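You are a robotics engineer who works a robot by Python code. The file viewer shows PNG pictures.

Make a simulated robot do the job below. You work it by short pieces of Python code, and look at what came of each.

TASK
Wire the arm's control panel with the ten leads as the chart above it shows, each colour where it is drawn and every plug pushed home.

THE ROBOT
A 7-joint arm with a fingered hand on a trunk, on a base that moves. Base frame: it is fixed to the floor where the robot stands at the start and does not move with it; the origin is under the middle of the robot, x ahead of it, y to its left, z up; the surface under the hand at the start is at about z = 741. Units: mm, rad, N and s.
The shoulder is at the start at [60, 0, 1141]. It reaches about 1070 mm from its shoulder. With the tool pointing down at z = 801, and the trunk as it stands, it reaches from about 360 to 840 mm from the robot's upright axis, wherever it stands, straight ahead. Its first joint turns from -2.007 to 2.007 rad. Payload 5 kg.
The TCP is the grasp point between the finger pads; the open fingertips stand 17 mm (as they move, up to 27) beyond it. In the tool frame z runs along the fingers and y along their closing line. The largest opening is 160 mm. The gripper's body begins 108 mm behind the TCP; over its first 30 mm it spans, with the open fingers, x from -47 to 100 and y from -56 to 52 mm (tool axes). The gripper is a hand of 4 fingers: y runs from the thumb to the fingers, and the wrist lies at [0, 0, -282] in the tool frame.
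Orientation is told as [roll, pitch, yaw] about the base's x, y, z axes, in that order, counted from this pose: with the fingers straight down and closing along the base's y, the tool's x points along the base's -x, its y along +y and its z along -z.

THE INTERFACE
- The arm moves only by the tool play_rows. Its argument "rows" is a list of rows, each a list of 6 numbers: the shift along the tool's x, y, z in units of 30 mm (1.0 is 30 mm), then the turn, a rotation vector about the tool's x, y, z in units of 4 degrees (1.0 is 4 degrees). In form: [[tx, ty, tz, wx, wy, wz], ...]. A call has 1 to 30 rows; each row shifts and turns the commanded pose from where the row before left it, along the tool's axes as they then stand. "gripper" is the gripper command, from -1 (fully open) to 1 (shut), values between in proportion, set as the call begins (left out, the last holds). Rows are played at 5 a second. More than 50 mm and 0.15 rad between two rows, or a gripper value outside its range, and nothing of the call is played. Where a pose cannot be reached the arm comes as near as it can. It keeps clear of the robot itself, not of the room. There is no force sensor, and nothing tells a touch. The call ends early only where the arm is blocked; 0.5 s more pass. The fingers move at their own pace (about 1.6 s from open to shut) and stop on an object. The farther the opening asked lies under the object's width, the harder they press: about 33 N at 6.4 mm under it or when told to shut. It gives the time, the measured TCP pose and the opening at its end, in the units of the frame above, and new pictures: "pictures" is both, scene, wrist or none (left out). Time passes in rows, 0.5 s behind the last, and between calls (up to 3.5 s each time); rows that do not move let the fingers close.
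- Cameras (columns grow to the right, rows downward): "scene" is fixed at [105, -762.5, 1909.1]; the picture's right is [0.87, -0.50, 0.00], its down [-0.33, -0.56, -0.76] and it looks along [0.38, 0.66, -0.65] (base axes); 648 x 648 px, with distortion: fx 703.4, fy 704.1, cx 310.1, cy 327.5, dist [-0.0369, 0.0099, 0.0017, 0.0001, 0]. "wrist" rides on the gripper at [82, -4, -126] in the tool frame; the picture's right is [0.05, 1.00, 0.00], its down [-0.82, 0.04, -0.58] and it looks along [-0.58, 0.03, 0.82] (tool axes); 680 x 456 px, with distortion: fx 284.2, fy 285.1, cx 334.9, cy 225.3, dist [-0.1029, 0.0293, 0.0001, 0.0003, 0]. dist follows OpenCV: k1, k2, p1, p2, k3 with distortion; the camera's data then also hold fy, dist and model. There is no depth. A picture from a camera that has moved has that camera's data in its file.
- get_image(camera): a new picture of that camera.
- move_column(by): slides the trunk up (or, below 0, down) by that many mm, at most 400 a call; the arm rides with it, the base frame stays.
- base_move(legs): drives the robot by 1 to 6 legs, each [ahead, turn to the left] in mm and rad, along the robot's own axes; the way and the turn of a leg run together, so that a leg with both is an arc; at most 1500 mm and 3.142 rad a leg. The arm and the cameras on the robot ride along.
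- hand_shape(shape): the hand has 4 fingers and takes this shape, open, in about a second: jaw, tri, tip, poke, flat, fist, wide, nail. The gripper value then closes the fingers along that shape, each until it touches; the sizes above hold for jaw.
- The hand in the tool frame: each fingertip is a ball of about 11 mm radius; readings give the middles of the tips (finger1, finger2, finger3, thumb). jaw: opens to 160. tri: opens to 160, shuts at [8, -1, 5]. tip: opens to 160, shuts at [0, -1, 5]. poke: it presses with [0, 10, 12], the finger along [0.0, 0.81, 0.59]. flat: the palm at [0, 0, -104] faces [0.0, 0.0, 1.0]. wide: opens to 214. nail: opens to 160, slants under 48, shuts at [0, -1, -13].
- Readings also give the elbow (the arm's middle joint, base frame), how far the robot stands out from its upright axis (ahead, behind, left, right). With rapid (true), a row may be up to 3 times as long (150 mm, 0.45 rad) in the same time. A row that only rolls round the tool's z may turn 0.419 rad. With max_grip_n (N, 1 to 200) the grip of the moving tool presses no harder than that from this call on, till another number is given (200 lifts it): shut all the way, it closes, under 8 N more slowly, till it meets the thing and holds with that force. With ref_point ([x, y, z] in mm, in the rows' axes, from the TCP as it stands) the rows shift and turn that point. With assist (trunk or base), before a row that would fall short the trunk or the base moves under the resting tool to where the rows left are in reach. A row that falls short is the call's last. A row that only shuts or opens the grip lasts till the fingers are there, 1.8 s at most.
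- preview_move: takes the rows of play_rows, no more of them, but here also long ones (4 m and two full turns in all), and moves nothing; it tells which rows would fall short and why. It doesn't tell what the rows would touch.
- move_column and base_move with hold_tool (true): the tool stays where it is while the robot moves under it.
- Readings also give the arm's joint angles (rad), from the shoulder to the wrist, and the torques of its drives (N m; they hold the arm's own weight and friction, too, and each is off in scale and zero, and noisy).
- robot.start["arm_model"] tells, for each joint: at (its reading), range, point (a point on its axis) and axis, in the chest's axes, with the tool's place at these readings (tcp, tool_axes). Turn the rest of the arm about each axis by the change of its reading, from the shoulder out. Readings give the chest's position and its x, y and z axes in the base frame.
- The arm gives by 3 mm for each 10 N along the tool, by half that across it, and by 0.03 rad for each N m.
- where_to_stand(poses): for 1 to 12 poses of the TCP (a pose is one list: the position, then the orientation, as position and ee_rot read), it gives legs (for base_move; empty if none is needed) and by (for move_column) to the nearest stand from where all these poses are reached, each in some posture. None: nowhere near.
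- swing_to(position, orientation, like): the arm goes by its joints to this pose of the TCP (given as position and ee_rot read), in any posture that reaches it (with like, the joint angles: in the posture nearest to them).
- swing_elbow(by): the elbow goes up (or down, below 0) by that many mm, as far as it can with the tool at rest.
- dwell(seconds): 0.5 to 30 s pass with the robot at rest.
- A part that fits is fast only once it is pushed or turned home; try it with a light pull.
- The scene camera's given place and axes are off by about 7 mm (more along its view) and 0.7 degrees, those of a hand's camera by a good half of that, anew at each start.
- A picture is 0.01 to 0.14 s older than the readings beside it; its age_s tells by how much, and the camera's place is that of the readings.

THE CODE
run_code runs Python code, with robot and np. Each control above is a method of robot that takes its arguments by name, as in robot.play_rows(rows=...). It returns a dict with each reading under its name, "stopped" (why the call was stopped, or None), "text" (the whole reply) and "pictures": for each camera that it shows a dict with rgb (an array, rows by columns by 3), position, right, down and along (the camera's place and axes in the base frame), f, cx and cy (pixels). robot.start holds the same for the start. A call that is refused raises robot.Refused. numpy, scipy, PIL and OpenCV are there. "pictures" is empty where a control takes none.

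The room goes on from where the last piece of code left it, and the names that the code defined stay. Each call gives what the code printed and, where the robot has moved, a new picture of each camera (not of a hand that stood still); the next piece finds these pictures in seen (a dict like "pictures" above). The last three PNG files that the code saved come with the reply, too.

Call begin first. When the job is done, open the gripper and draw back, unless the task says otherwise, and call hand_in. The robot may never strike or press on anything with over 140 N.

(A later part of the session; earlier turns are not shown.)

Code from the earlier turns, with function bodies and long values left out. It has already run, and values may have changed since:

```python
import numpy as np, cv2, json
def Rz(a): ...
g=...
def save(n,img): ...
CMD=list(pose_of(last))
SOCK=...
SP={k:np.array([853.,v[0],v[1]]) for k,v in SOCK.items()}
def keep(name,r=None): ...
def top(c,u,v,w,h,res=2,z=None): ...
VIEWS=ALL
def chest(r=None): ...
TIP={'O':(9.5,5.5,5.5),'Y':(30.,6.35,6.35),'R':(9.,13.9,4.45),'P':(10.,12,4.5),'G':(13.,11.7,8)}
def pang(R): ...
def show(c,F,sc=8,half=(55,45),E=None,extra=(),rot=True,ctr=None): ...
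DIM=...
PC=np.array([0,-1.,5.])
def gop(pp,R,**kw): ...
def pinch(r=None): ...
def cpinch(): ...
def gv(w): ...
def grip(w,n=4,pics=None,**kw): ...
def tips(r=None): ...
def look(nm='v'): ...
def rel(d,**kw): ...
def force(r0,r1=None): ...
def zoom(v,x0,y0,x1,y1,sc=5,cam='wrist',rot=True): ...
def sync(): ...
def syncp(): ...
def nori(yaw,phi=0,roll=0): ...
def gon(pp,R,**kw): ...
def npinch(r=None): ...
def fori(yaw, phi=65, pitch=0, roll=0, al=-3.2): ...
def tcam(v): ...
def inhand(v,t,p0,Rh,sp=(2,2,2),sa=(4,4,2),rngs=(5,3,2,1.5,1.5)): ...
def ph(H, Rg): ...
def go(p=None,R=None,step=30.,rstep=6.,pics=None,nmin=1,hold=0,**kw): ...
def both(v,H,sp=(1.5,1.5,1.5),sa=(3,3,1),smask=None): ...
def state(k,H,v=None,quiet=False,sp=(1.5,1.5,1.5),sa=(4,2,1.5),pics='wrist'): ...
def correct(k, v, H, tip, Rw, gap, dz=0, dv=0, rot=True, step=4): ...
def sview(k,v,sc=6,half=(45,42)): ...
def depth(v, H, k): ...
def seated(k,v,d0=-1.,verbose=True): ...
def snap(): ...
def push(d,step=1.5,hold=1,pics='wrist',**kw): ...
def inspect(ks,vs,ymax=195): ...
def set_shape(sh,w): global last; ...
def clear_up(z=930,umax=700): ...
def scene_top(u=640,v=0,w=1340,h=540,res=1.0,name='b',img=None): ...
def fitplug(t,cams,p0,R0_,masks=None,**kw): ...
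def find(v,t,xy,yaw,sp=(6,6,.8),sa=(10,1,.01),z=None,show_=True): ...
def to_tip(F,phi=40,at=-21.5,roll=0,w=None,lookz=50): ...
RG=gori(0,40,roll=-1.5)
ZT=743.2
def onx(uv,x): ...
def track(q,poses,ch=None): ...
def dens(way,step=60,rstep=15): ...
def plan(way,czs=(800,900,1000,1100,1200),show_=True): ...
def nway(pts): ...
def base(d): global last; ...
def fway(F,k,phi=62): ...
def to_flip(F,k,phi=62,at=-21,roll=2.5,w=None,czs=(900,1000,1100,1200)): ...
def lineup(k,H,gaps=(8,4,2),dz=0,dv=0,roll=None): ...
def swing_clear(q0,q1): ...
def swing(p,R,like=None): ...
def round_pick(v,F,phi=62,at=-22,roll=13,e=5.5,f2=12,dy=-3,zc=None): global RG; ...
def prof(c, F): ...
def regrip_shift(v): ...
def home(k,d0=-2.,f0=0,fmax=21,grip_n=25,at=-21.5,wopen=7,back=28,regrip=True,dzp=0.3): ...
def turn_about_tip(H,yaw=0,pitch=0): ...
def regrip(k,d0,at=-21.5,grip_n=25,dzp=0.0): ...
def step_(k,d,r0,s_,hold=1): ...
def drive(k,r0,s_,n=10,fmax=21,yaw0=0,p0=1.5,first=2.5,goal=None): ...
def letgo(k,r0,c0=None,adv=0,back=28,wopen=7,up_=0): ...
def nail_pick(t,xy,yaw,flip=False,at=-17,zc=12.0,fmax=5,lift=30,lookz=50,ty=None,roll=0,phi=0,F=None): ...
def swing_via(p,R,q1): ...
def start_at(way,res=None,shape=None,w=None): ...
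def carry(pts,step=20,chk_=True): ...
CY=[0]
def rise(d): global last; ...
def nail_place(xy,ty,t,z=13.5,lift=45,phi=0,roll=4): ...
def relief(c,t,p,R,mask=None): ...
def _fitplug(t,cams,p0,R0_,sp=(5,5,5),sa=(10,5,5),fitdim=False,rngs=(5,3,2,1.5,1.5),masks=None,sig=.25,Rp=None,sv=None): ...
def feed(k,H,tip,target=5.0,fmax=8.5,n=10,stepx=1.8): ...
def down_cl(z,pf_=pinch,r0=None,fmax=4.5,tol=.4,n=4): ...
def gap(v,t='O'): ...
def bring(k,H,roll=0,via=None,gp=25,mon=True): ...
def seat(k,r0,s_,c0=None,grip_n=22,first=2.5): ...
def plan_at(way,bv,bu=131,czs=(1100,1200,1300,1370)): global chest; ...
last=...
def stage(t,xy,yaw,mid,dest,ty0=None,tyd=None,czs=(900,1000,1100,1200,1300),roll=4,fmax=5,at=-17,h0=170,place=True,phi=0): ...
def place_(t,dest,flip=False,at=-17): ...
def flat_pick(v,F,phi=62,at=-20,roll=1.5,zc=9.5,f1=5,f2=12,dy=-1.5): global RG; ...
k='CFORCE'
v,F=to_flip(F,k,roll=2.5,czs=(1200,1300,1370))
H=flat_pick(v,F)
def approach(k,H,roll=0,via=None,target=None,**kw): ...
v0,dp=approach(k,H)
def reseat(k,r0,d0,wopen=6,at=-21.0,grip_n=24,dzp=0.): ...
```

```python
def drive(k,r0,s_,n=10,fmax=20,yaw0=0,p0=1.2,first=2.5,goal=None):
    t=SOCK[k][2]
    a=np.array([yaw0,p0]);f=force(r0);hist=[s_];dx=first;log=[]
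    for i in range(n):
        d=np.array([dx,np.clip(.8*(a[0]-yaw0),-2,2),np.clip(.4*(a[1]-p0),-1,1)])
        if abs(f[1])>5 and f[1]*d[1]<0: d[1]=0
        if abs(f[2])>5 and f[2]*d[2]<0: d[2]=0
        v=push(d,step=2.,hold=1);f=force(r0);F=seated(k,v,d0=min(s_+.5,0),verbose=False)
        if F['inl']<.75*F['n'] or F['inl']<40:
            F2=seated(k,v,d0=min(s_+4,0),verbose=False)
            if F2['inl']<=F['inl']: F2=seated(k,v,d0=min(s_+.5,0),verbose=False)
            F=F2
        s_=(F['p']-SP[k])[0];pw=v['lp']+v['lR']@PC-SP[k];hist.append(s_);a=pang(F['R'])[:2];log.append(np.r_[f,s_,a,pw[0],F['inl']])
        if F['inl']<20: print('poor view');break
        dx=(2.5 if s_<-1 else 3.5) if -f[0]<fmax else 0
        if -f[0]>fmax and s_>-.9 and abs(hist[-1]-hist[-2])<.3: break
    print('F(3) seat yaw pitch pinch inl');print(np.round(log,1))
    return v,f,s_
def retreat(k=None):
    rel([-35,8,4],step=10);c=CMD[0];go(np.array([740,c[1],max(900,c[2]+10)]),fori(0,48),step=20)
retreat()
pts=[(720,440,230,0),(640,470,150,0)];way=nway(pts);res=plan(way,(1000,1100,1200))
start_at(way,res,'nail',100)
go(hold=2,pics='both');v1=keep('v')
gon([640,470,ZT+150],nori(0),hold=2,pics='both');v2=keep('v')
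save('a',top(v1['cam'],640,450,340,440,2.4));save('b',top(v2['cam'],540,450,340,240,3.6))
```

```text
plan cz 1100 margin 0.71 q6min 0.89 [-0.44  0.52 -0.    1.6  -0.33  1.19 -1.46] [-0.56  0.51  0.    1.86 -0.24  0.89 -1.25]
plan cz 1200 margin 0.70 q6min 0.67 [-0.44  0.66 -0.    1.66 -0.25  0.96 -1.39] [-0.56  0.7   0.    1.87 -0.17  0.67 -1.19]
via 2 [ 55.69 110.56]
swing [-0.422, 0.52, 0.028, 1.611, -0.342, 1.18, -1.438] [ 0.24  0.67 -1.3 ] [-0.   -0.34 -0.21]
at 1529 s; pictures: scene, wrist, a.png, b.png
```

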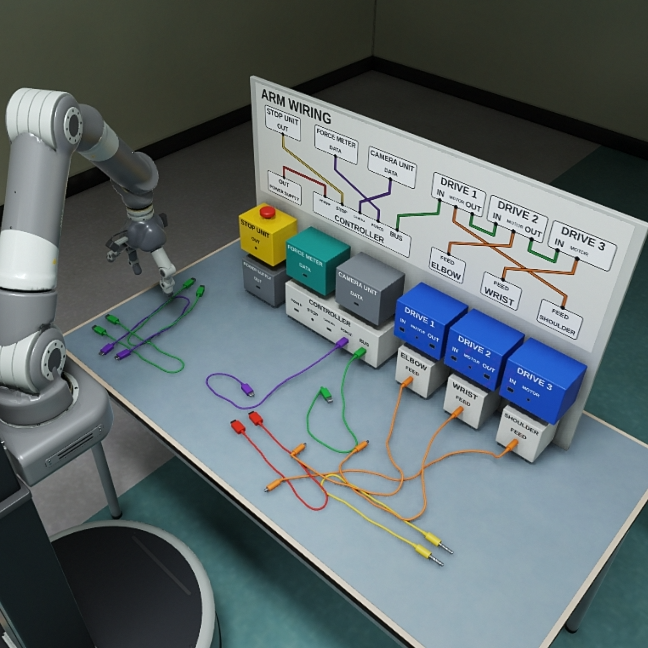

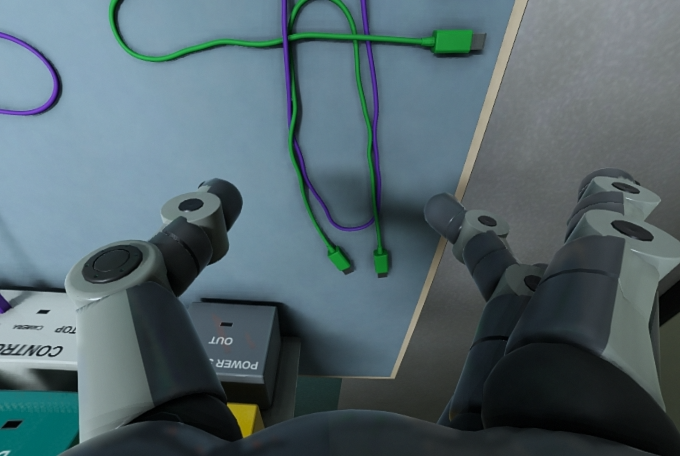

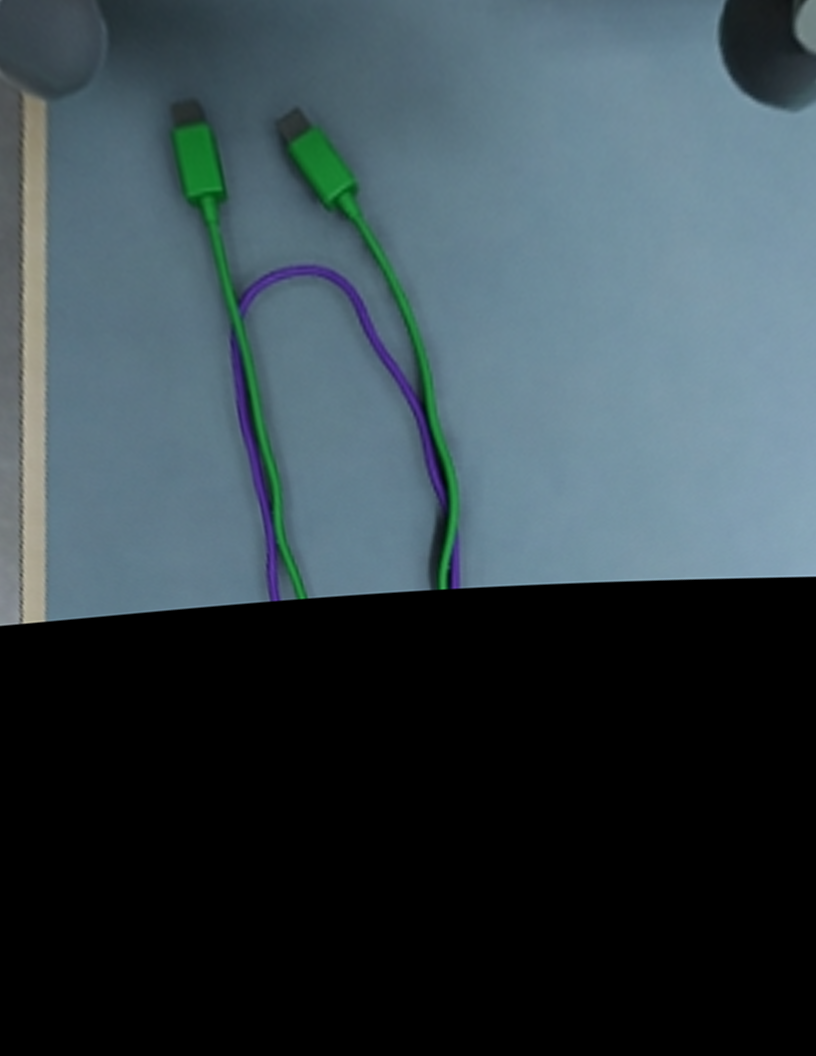

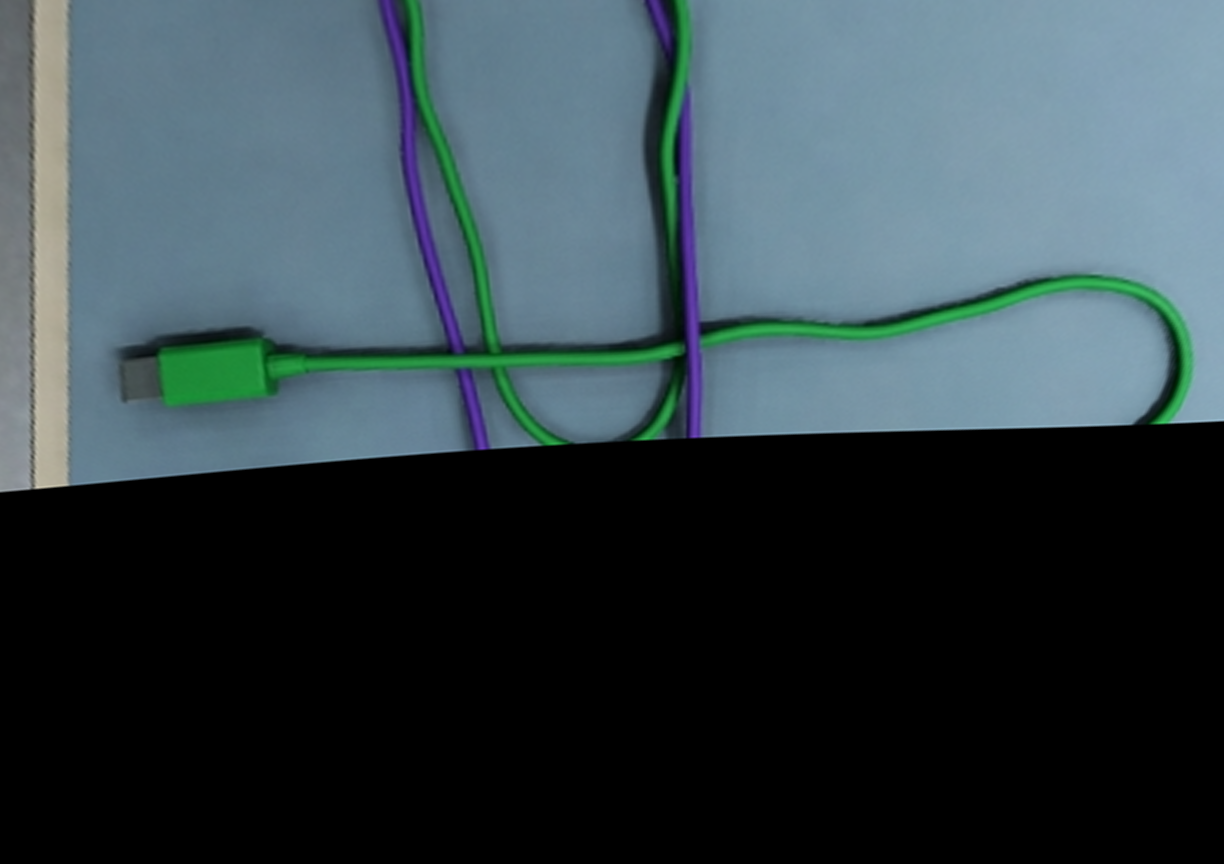

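```python
pts=[(500,438,120,10),(495,438,12,10),(560,320,100,20),(700,280,160,40)]
mg,s6,qs=track(np.array(last['joint angles']),dens(nway([(640,470,150,0)]+pts)),chest());print(mg,s6)
grip(30,1)
gon([520,440,ZT+80],nori(10),hold=2,pics='both');v=keep('v')
save('a',top(v['cam'],500,470,260,160,4))
F=find(v,'P',(482,434),193)
```

```text
0.2419413592571238 0.28489633489689065
P p [484.96 432.51 748.1 ] ang [175.39   0.4   -0.  ] dim [27.9 16.6 11.2  2.2] n 105 104 mad 0.16 sd [0.25 0.07 0.58 0.21 0.96 0.01]
at 1533 s; pictures: scene, wrist, a.png
```

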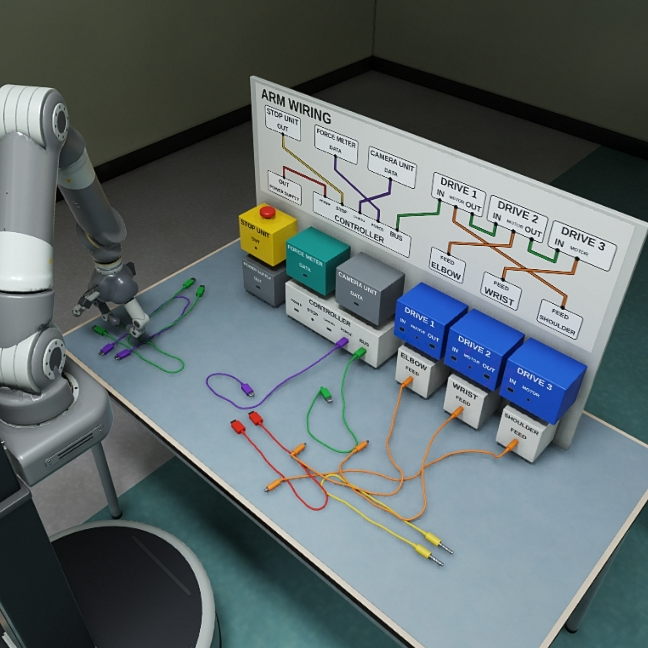

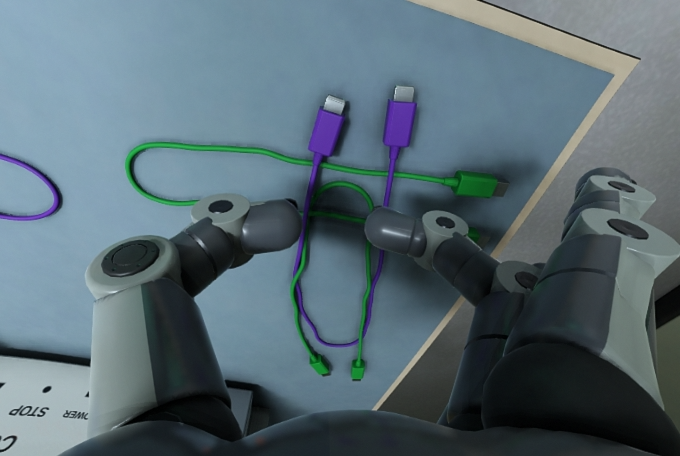

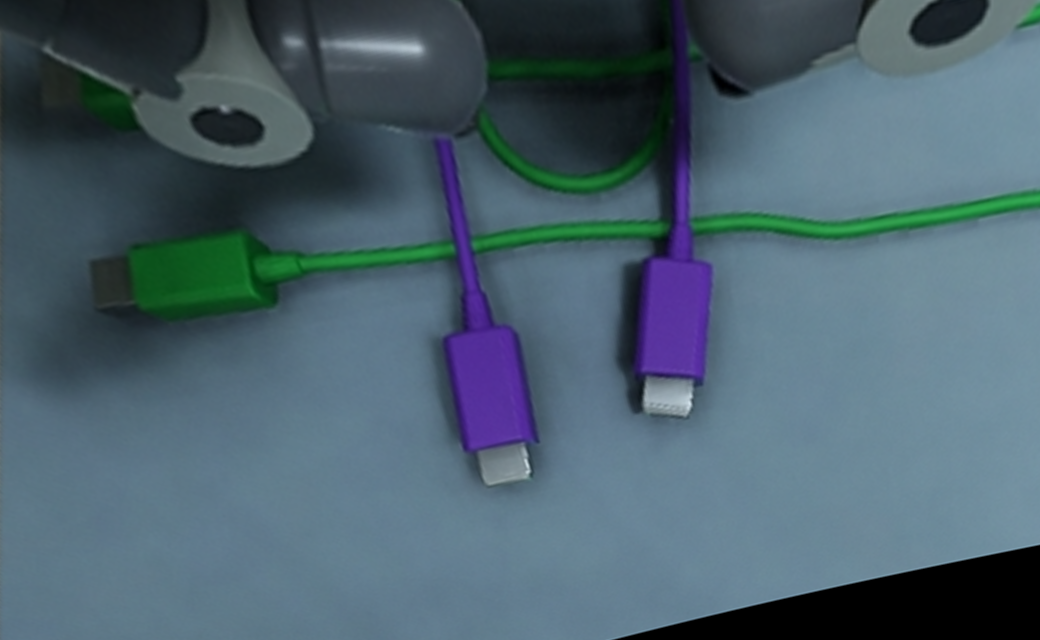

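```python
F=nail_pick('P',F['p'],175.4,flip=True,roll=5,at=-16,fmax=6);CY[0]=pang(F['R'])[0]%360-180
carry([None,(520,400,80,5),(590,310,110,30),(690,270,170,55),(680,230,290,65)],step=16)
v=look();scene_top(640,330,640,540,1.5,'b');
```

```text
P p [484.84 431.39 749.19] ang [175.01  -0.09   0.  ] dim [27.9 16.6 11.2  2.2] n 98 97 mad 0.18 sd [0.28 0.07 0.5  0.26 0.92 0.01]
down 13.0 [ 0.59  1.52 -1.55] tips [25.62 14.38 25.25 11.68]
shut 12.5
up 12.5
margin 0.03 q6 0.37
carried [0.239, 0.246, 0.363, 1.869, -0.433, 1.225, -2.889] 12.4
at 1549 s; pictures: scene, wrist, a.png, b.png
```

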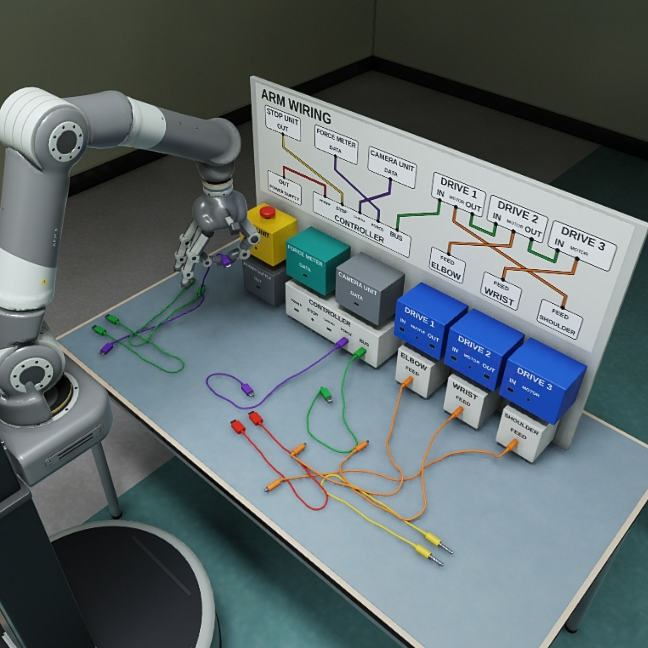

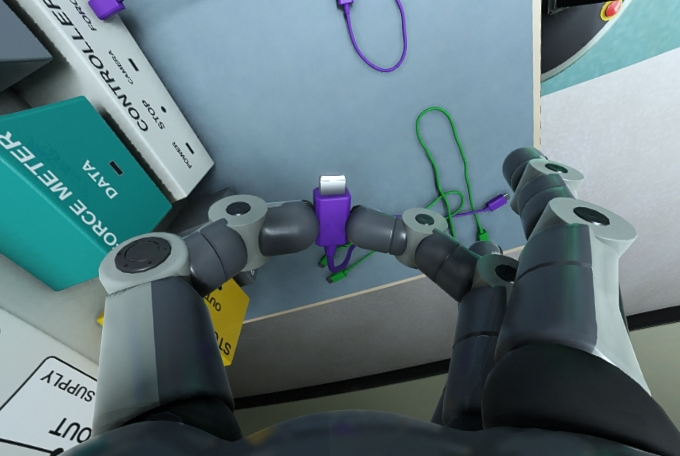

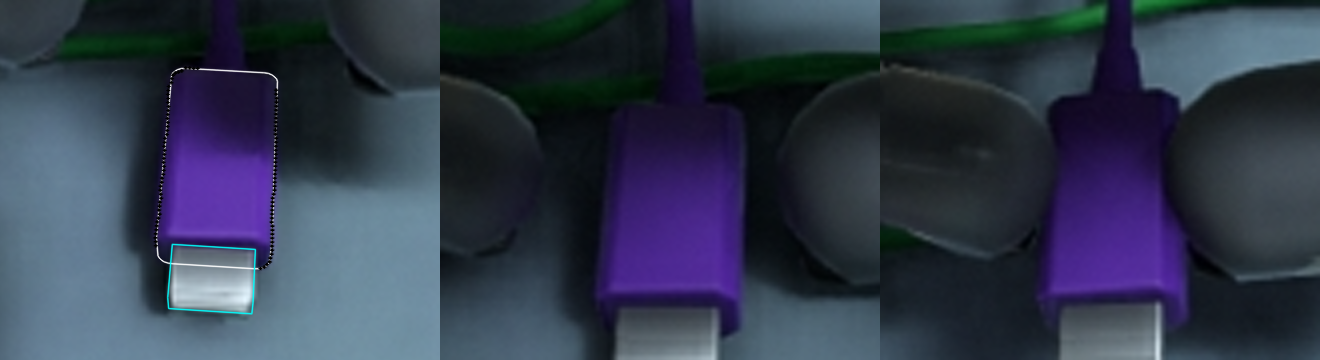

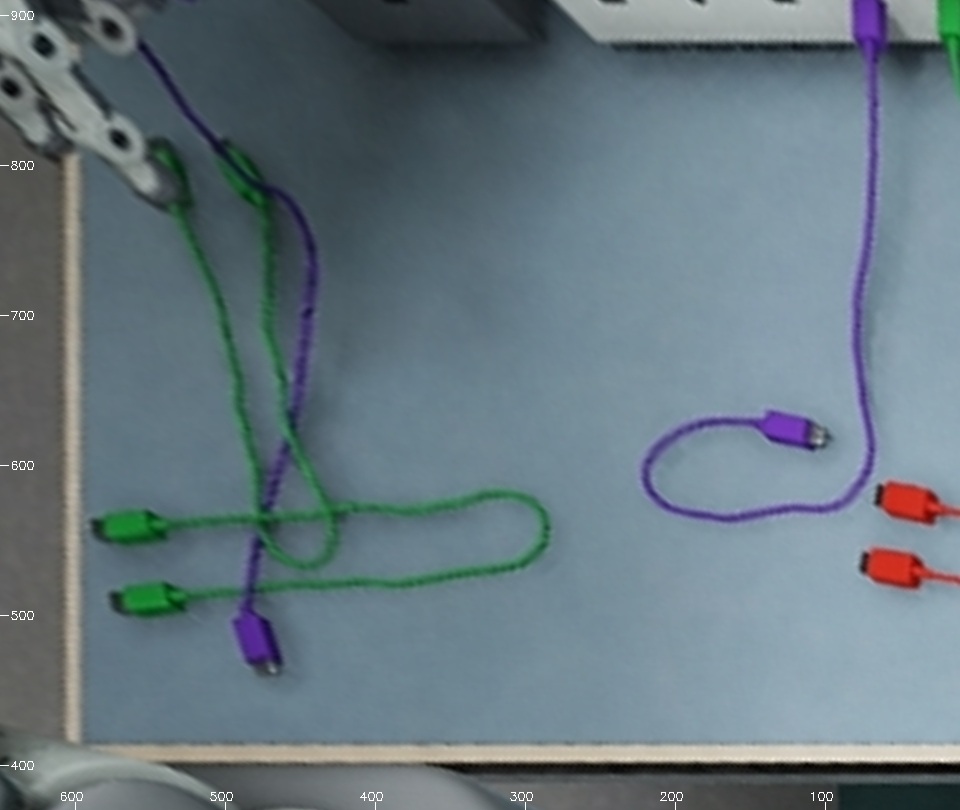

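```python
carry([None,(690,230,300,40)],step=16)
rise(130);v=look();a=scene_top(620,420,400,440,1.4,None)
rise(130);v=look();b=scene_top(620,420,400,440,1.4,None);save('b',np.hstack([a,b]))
```

```text
margin 0.03 q6 1.22
carried [0.185, 0.258, 0.305, 1.822, -0.435, 1.265, -2.473] 12.0
chest z 1231.7 pinch h 430 11.4 None
chest z 1360.0 pinch h 561 9.7 None
at 1558 s; pictures: scene, wrist, b.png
```

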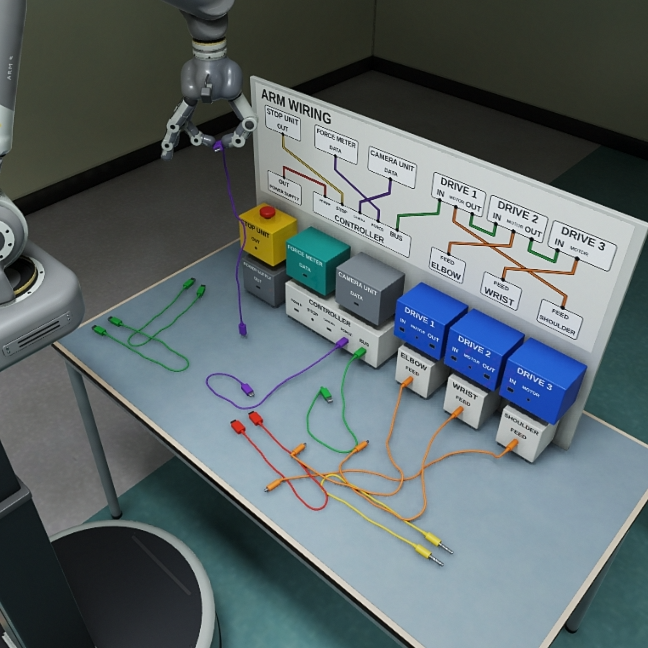

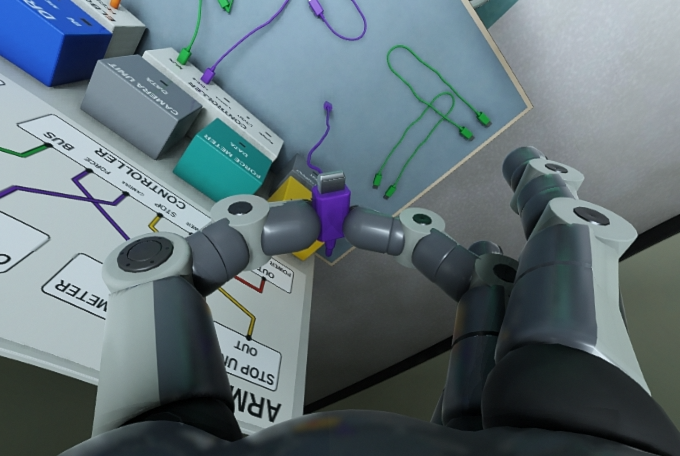

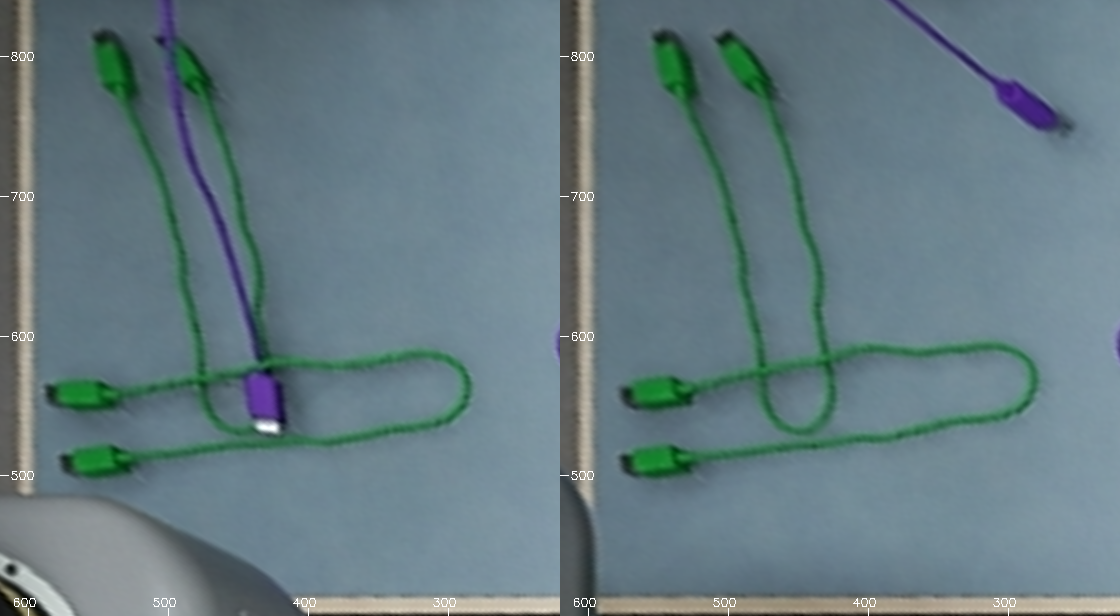

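```python
rise(-60);carry([None,(580,300,440,30)],step=18);rise(-160)
carry([None,(480,250,230,25)],step=18);rise(-100)
carry([None,(470,130,45,15)],step=16)
syncp();rel([0,0,-22],step=5,hold=1,pics='wrist');a=keep('x')
grip(26,4,max_grip_n=200);rel([0,0,60],step=10,hold=2,pics='both');v=keep('v');syncp()
save('a',np.hstack([zoom(a,270,130,410,280,3),top(v['cam'],480,140,200,150,3)]));scene_top(640,230,760,540,1.2,'b');
```

```text
chest z 1301.4 pinch h 500 9.7 None
margin 0.38 q6 0.99
carried [0.035, 0.11, 0.323, 2.189, -0.311, 0.991, -2.046] 9.7
chest z 1142.0 pinch h 281 9.7 None
margin 0.03 q6 0.76
carried [0.105, -0.047, 0.293, 2.538, -0.168, 0.75, -2.042] 9.7
chest z 1040.3 pinch h 129 9.7 None
margin -0.04 q6 0.40
Traceback (most recent call last):
  File "code139", line 3, in <module>
    carry([None,(470,130,45,15)],step=16)
    ~~~~~^^^^^^^^^^^^^^^^^^^^^^^^^^^^^^^^
  File "code113", line 7, in carry
    if mg<0: raise RuntimeError('no margin')
             ^^^^^^^^^^^^^^^^^^^^^^^^^^^^^^^
RuntimeError: no margin
at 1570 s; pictures: scene, wrist
```

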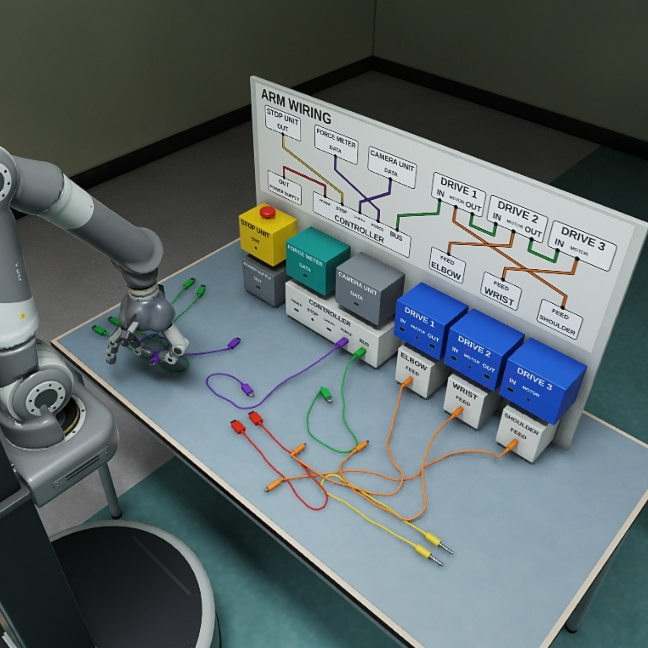

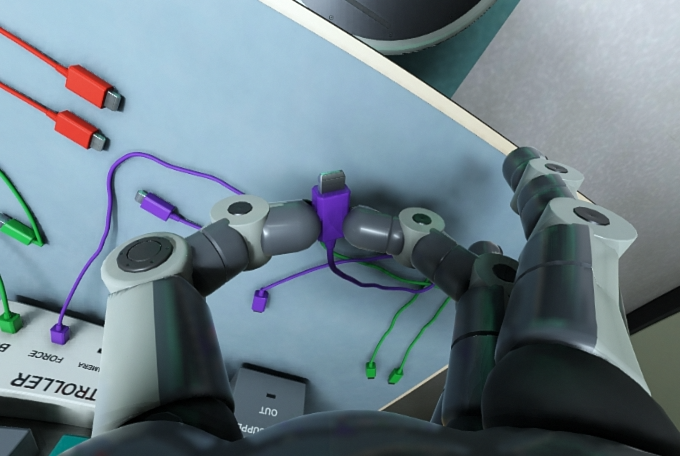

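```python
carry([None,(500,130,128,15)],step=16);rise(-100)
rel([0,0,21-(npinch()[2]-ZT)],step=5,hold=1,pics='wrist');a=keep('x')
grip(26,4,max_grip_n=200);rel([0,0,60],step=10,hold=2,pics='both');v=keep('v');syncp()
save('a',np.hstack([zoom(a,270,130,410,280,3),top(v['cam'],490,140,200,150,3)]));scene_top(640,230,760,540,1.2,'b');
```

```text
margin 0.03 q6 0.76
carried [0.278, 0.01, 0.086, 2.477, -0.204, 0.766, -2.229] 9.7
chest z 941.1 pinch h 28 9.6 None
at 1578 s; pictures: scene, wrist, a.png, b.png
```

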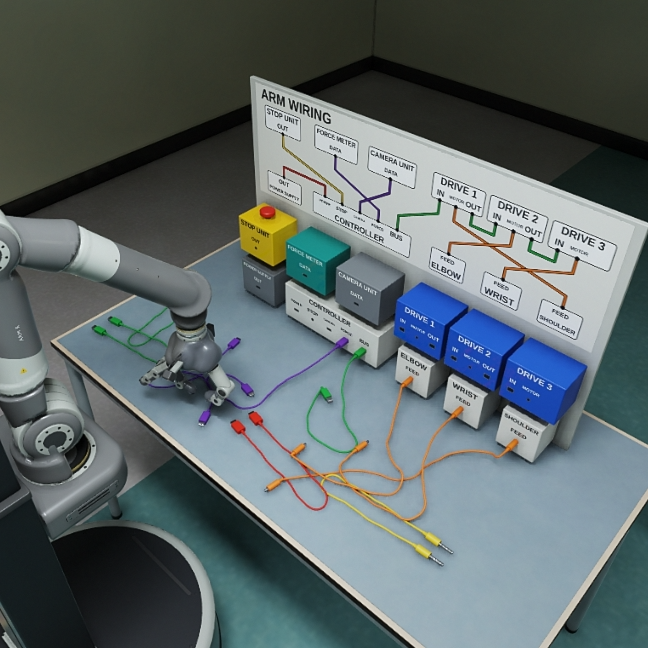

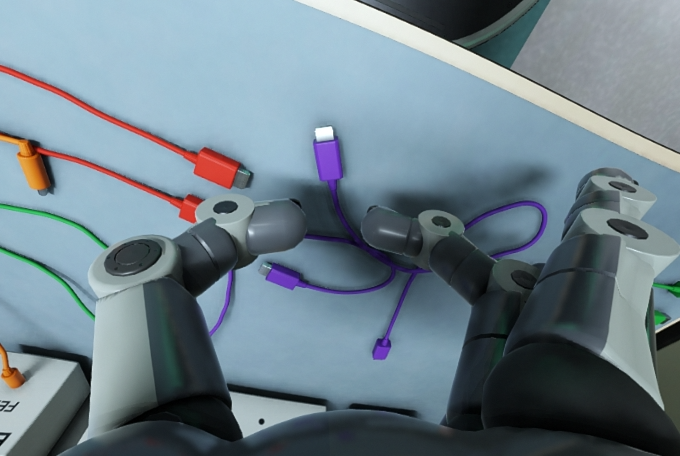

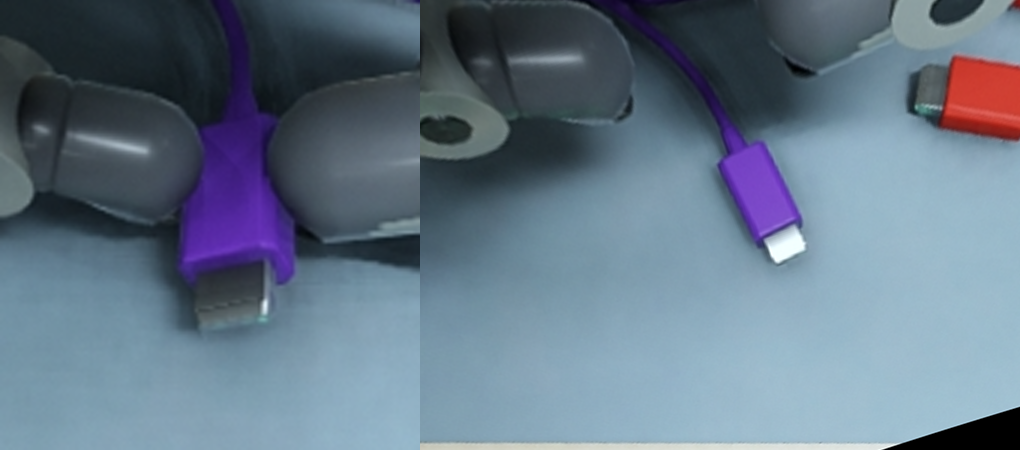

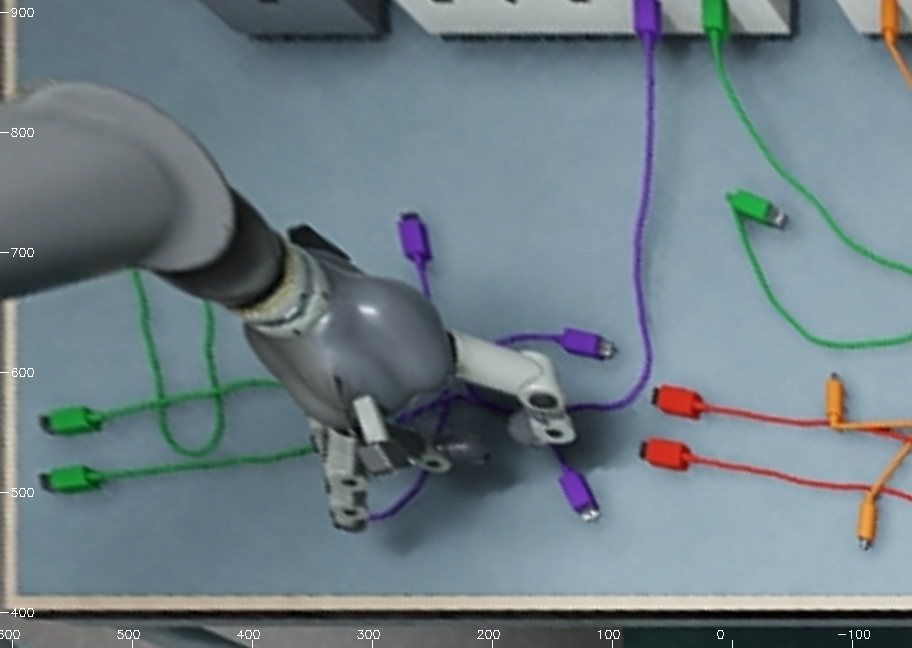

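```python
F=find(v,'P',(487,120),205)
F=stage('P',F['p'][:2],pang(F['R'])[0],[(540,170,260,-140),(490,90,200,-115),(445,-10,70,-104)],(432,-60,-103),czs=(850,900,950),roll=6,fmax=6)
scene_top(640,230,760,540,1.0,'c');
```

```text
P p [486.67 119.84 748.8 ] ang [-153.52    0.08    0.  ] dim [27.9 16.6 11.2  2.2] n 99 99 mad 0.15 sd [0.27 0.11 0.57 0.22 0.94 0.01]
plan cz 950 margin 0.06 q6min 0.67 [ 0.21 -0.22 -0.    2.29 -0.35  1.26  0.54] [ 0.81  0.1  -0.    2.38 -0.2   0.76 -0.79]
plan cz 900 margin 0.02 q6min 0.86 [ 0.21 -0.27 -0.    2.2  -0.41  1.43  0.48] [ 0.81 -0.   -0.    2.34 -0.25  0.94 -0.84]
swing [0.218, -0.218, 0.009, 2.292, -0.349, 1.26, 0.539] [-0.54 -0.05  0.  ] [-0.03  0.18  0.16]
P p [486.87 120.46 748.7 ] ang [-153.37   -0.07   -0.  ] dim [27.9 16.6 11.2  2.2] n 109 109 mad 0.15 sd [0.3  0.18 0.53 0.18 0.95 0.01]
down 11.9 [0.53 0.4  0.76] tips [25.53 13.42 25.27 10.18]
shut 11.1
up 11.1
margin 0.06 q6 0.76
carried [0.339, 0.11, -0.487, 2.382, -0.11, 0.768, -0.867] 11.0
P p [416.98 -75.87 749.22] ang [-101.08   -0.22   -0.  ] dim [27.9 16.6 11.2  2.2] n 109 104 mad 0.07 sd [0.1  0.33 0.55 0.2  0.96 0.01]
e0 15.2
at 1610 s; pictures: scene, wrist, a.png, b.png, c.png
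```

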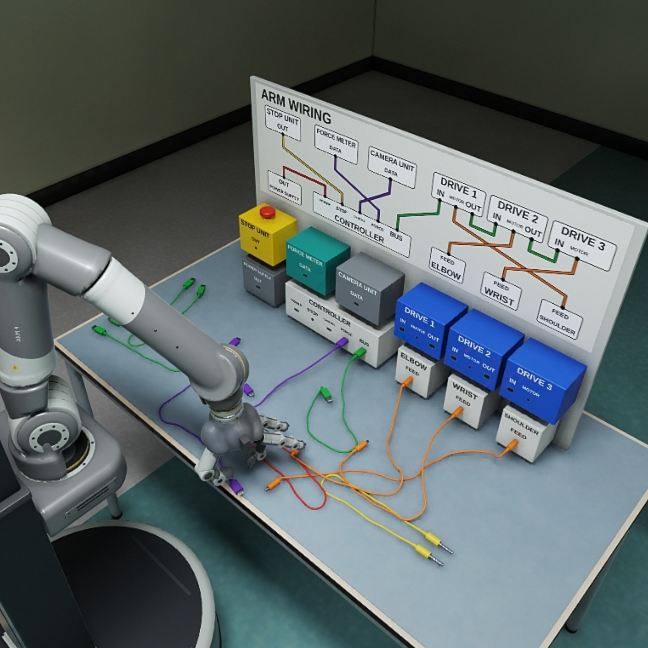

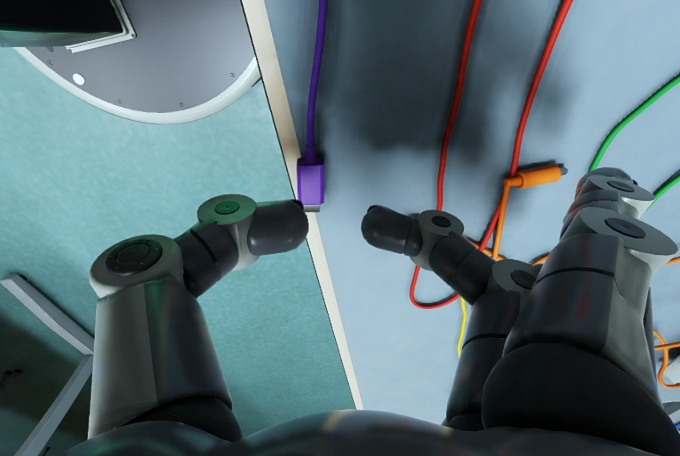

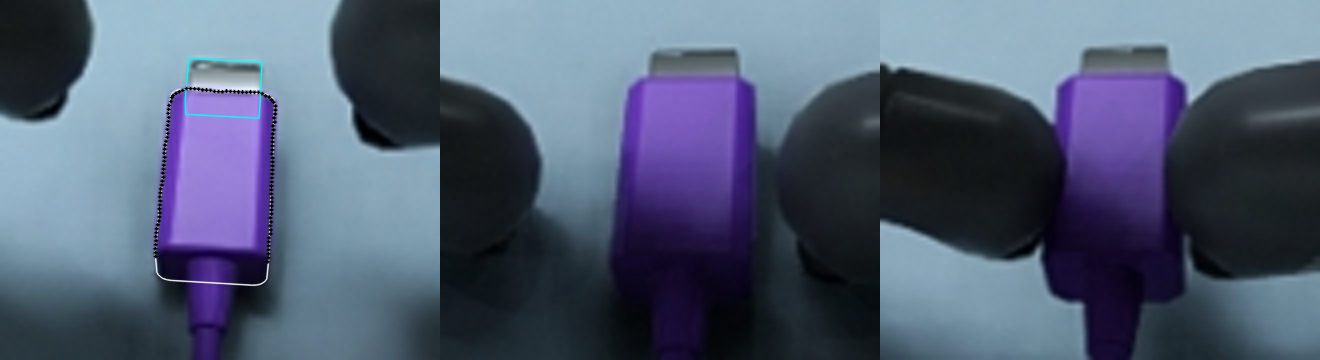

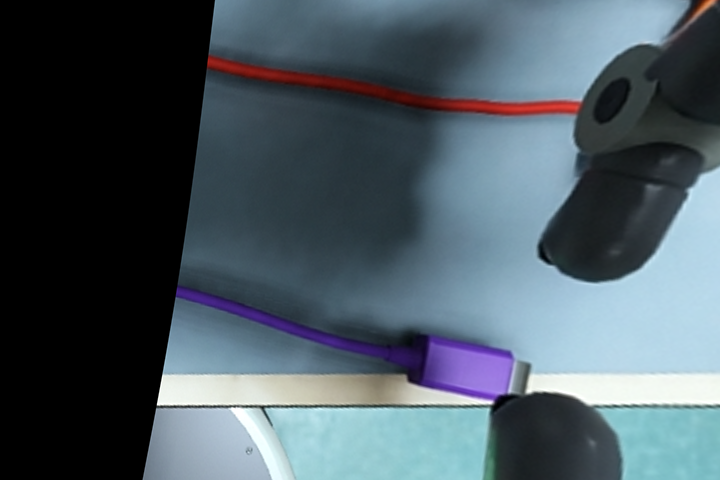

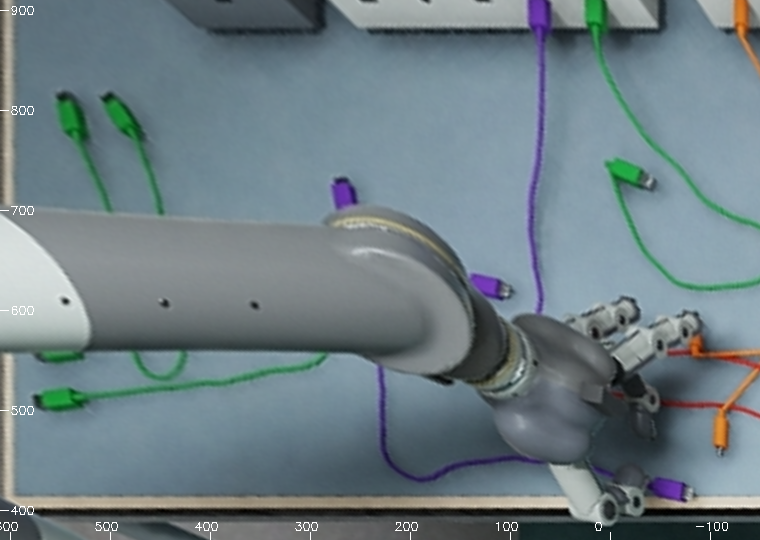

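```python
k='CCAM'
v,F=to_flip(F,k,roll=2.5,czs=(1200,1300,1370))
H=flat_pick(v,F);g=gap(VIEWS[-1],'P')
if g>12.3: v0,dp=approach(k,H,fmax=7.5)
```

```text
plan cz 1370 margin 0.43 q6min 1.22 [ 0.03  1.35 -0.    2.13  1.94 -1.22  2.26] [ 0.19  1.6  -0.    1.56  0.22 -1.29  1.9 ]
plan cz 1300 margin 0.28 q6min 1.22 [ 0.03  1.16 -0.    2.28  1.97 -1.22  2.22] [ 0.19  1.42 -0.    1.75  0.23 -1.3   1.9 ]
Traceback (most recent call last):
  File "code142", line 2, in <module>
    v,F=to_flip(F,k,roll=2.5,czs=(1200,1300,1370))
        ~~~~~~~^^^^^^^^^^^^^^^^^^^^^^^^^^^^^^^^^^^
  File "code64", line 7, in to_flip
    start_at(way,res,'tip',w or DIM[F['t']][1]+16)
    ~~~~~~~~^^^^^^^^^^^^^^^^^^^^^^^^^^^^^^^^^^^^^^
  File "code111", line 27, in start_at
    column(r[1])
    ~~~~~~^^^^^^
  File "code32", line 6, in column
    last=robot.move_column(by=float(d),hold_tool=True);sync()
Refused: 420.0 is not a number from -400 to 400
at 1616 s; pictures: scene, wrist
```

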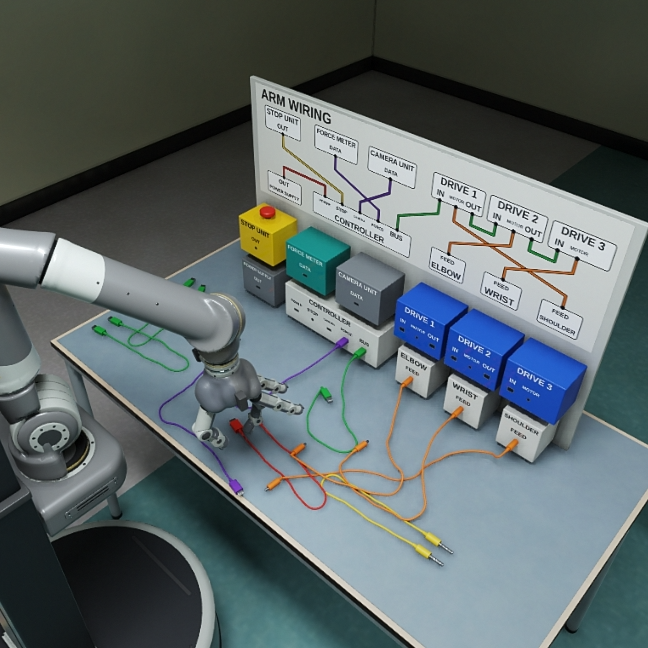

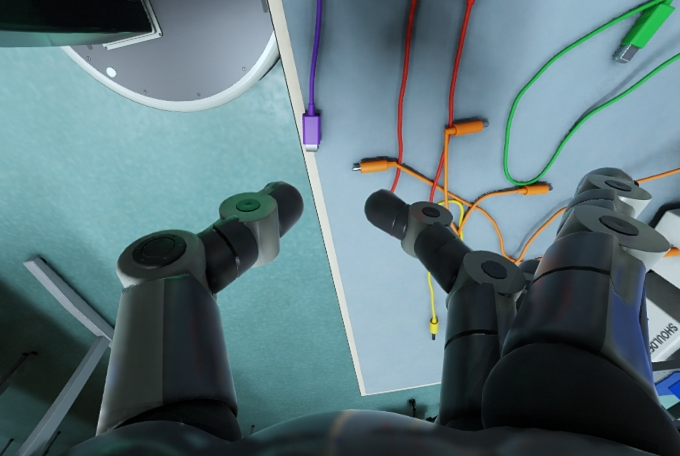

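```python
def column(z):
    global last
    d=z-last['chest position'][2]
    if d>60 and CMD[0][2]<1000:
        e=min(d,100);last=robot.move_column(by=float(e));sync();d=z-last['chest position'][2]
    while abs(d)>3:
        e=float(np.clip(d,-380,380));last=robot.move_column(by=e,hold_tool=True);sync()
        if last['stopped']: print(last['stopped']);break
        if abs(e)<380: break
        d=z-last['chest position'][2]
v,F=to_flip(F,k,roll=2.5,czs=(1200,1300,1370))
H=flat_pick(v,F);g=gap(VIEWS[-1],'P')
if g>12.3: v0,dp=approach(k,H,fmax=7.5)
```

```text
plan cz 1370 margin 0.43 q6min 1.22 [ 0.03  1.35 -0.    2.13  1.94 -1.22  2.27] [ 0.19  1.6  -0.    1.56  0.22 -1.29  1.9 ]
plan cz 1300 margin 0.28 q6min 1.22 [ 0.03  1.16 -0.    2.28  1.97 -1.22  2.22] [ 0.19  1.42 -0.    1.75  0.23 -1.3   1.9 ]
swing [0.073, 1.351, 0.037, 2.133, 1.937, -1.281, 2.288] [-0.76 -0.62  0.  ] [-0.21  0.07 -0.07]
P p [416.87 -74.11 749.25] ang [-101.45   -0.4    -0.  ] dim [27.9 16.6 11.2  2.2] n 107 106 mad 0.16 sd [0.11 0.33 0.57 0.2  0.97 0.01]
down 12.4 [0.01 0.44 5.48] [47.32 11.53 -5.33 13.35]
in hand: front [19.96 -0.38 -5.92] ang [ 1.43 -0.   -0.14] n 122 122 mad 0.09 sd [0.11 0.33 0.47 0.16 0.3  0.29]
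shut 11.4 12.2 [ 2.06 -0.86  4.79] gap 13.5
up 10.4 gap 13.1
in hand: front [19.68  1.74 -5.91] ang [ 2.44 -0.13 -2.22] n 77 71 mad 0.20 sd [0.41 0.11 0.49 0.22 1.61 1.31]
q [-0.234, 1.662, -0.377, 1.737, 0.536, -1.496, 2.503] chest 1370.7 gaps [11.8 11.9 11.6]
tip [-25.4    0.61  -0.06] ang [ 0.28  0.24 -0.21] | hand [19.66  1.65 -6.19] [ 2.5  -0.09 -2.24] inl 78 marks 12 open 10.6
tip [-7.27 -0.42 -0.57] ang [-0.16  0.39  0.2 ] | hand [19.83  1.69 -6.44] [ 2.59  0.28 -2.11] inl 76 marks 12 open 10.6
tip [-4.29  0.3   0.1 ] ang [-0.1   0.18  0.16] | hand [19.72  1.74 -6.32] [ 2.64  0.05 -2.14] inl 77 marks 12 open 10.6
tip [-1.81  0.58  0.4 ] ang [-0.06  0.56  0.26] | hand [19.68  1.77 -5.93] [ 2.68  0.51 -2.05] inl 78 marks 11 open 10.6
f1clear 17.7 hand [-2.72 -0.22  2.42] gap 11.7
F, Fv, depth, v, z, yaw, pitch, open, f1clear
[[-2.4  1.  -0.8  0.3  0.3  0.5  0.1 10.6 16.4]
 [-2.5  0.5  0.1  0.1  0.4 -1.1 -0.5 10.1 15.9]
 [-4.6  0.8  0.8 -0.2  0.3 -0.7 -0.1 10.7 11.1]
 [-4.4  1.   1.2 -0.4  0.4 -1.2  0.9 10.8 10.1]
 [-1.3  0.5  6.7  0.5  0.6 -0.1  0.6  0.  27.1]]
at 1657 s; pictures: scene, wrist, a.png, b.png
```

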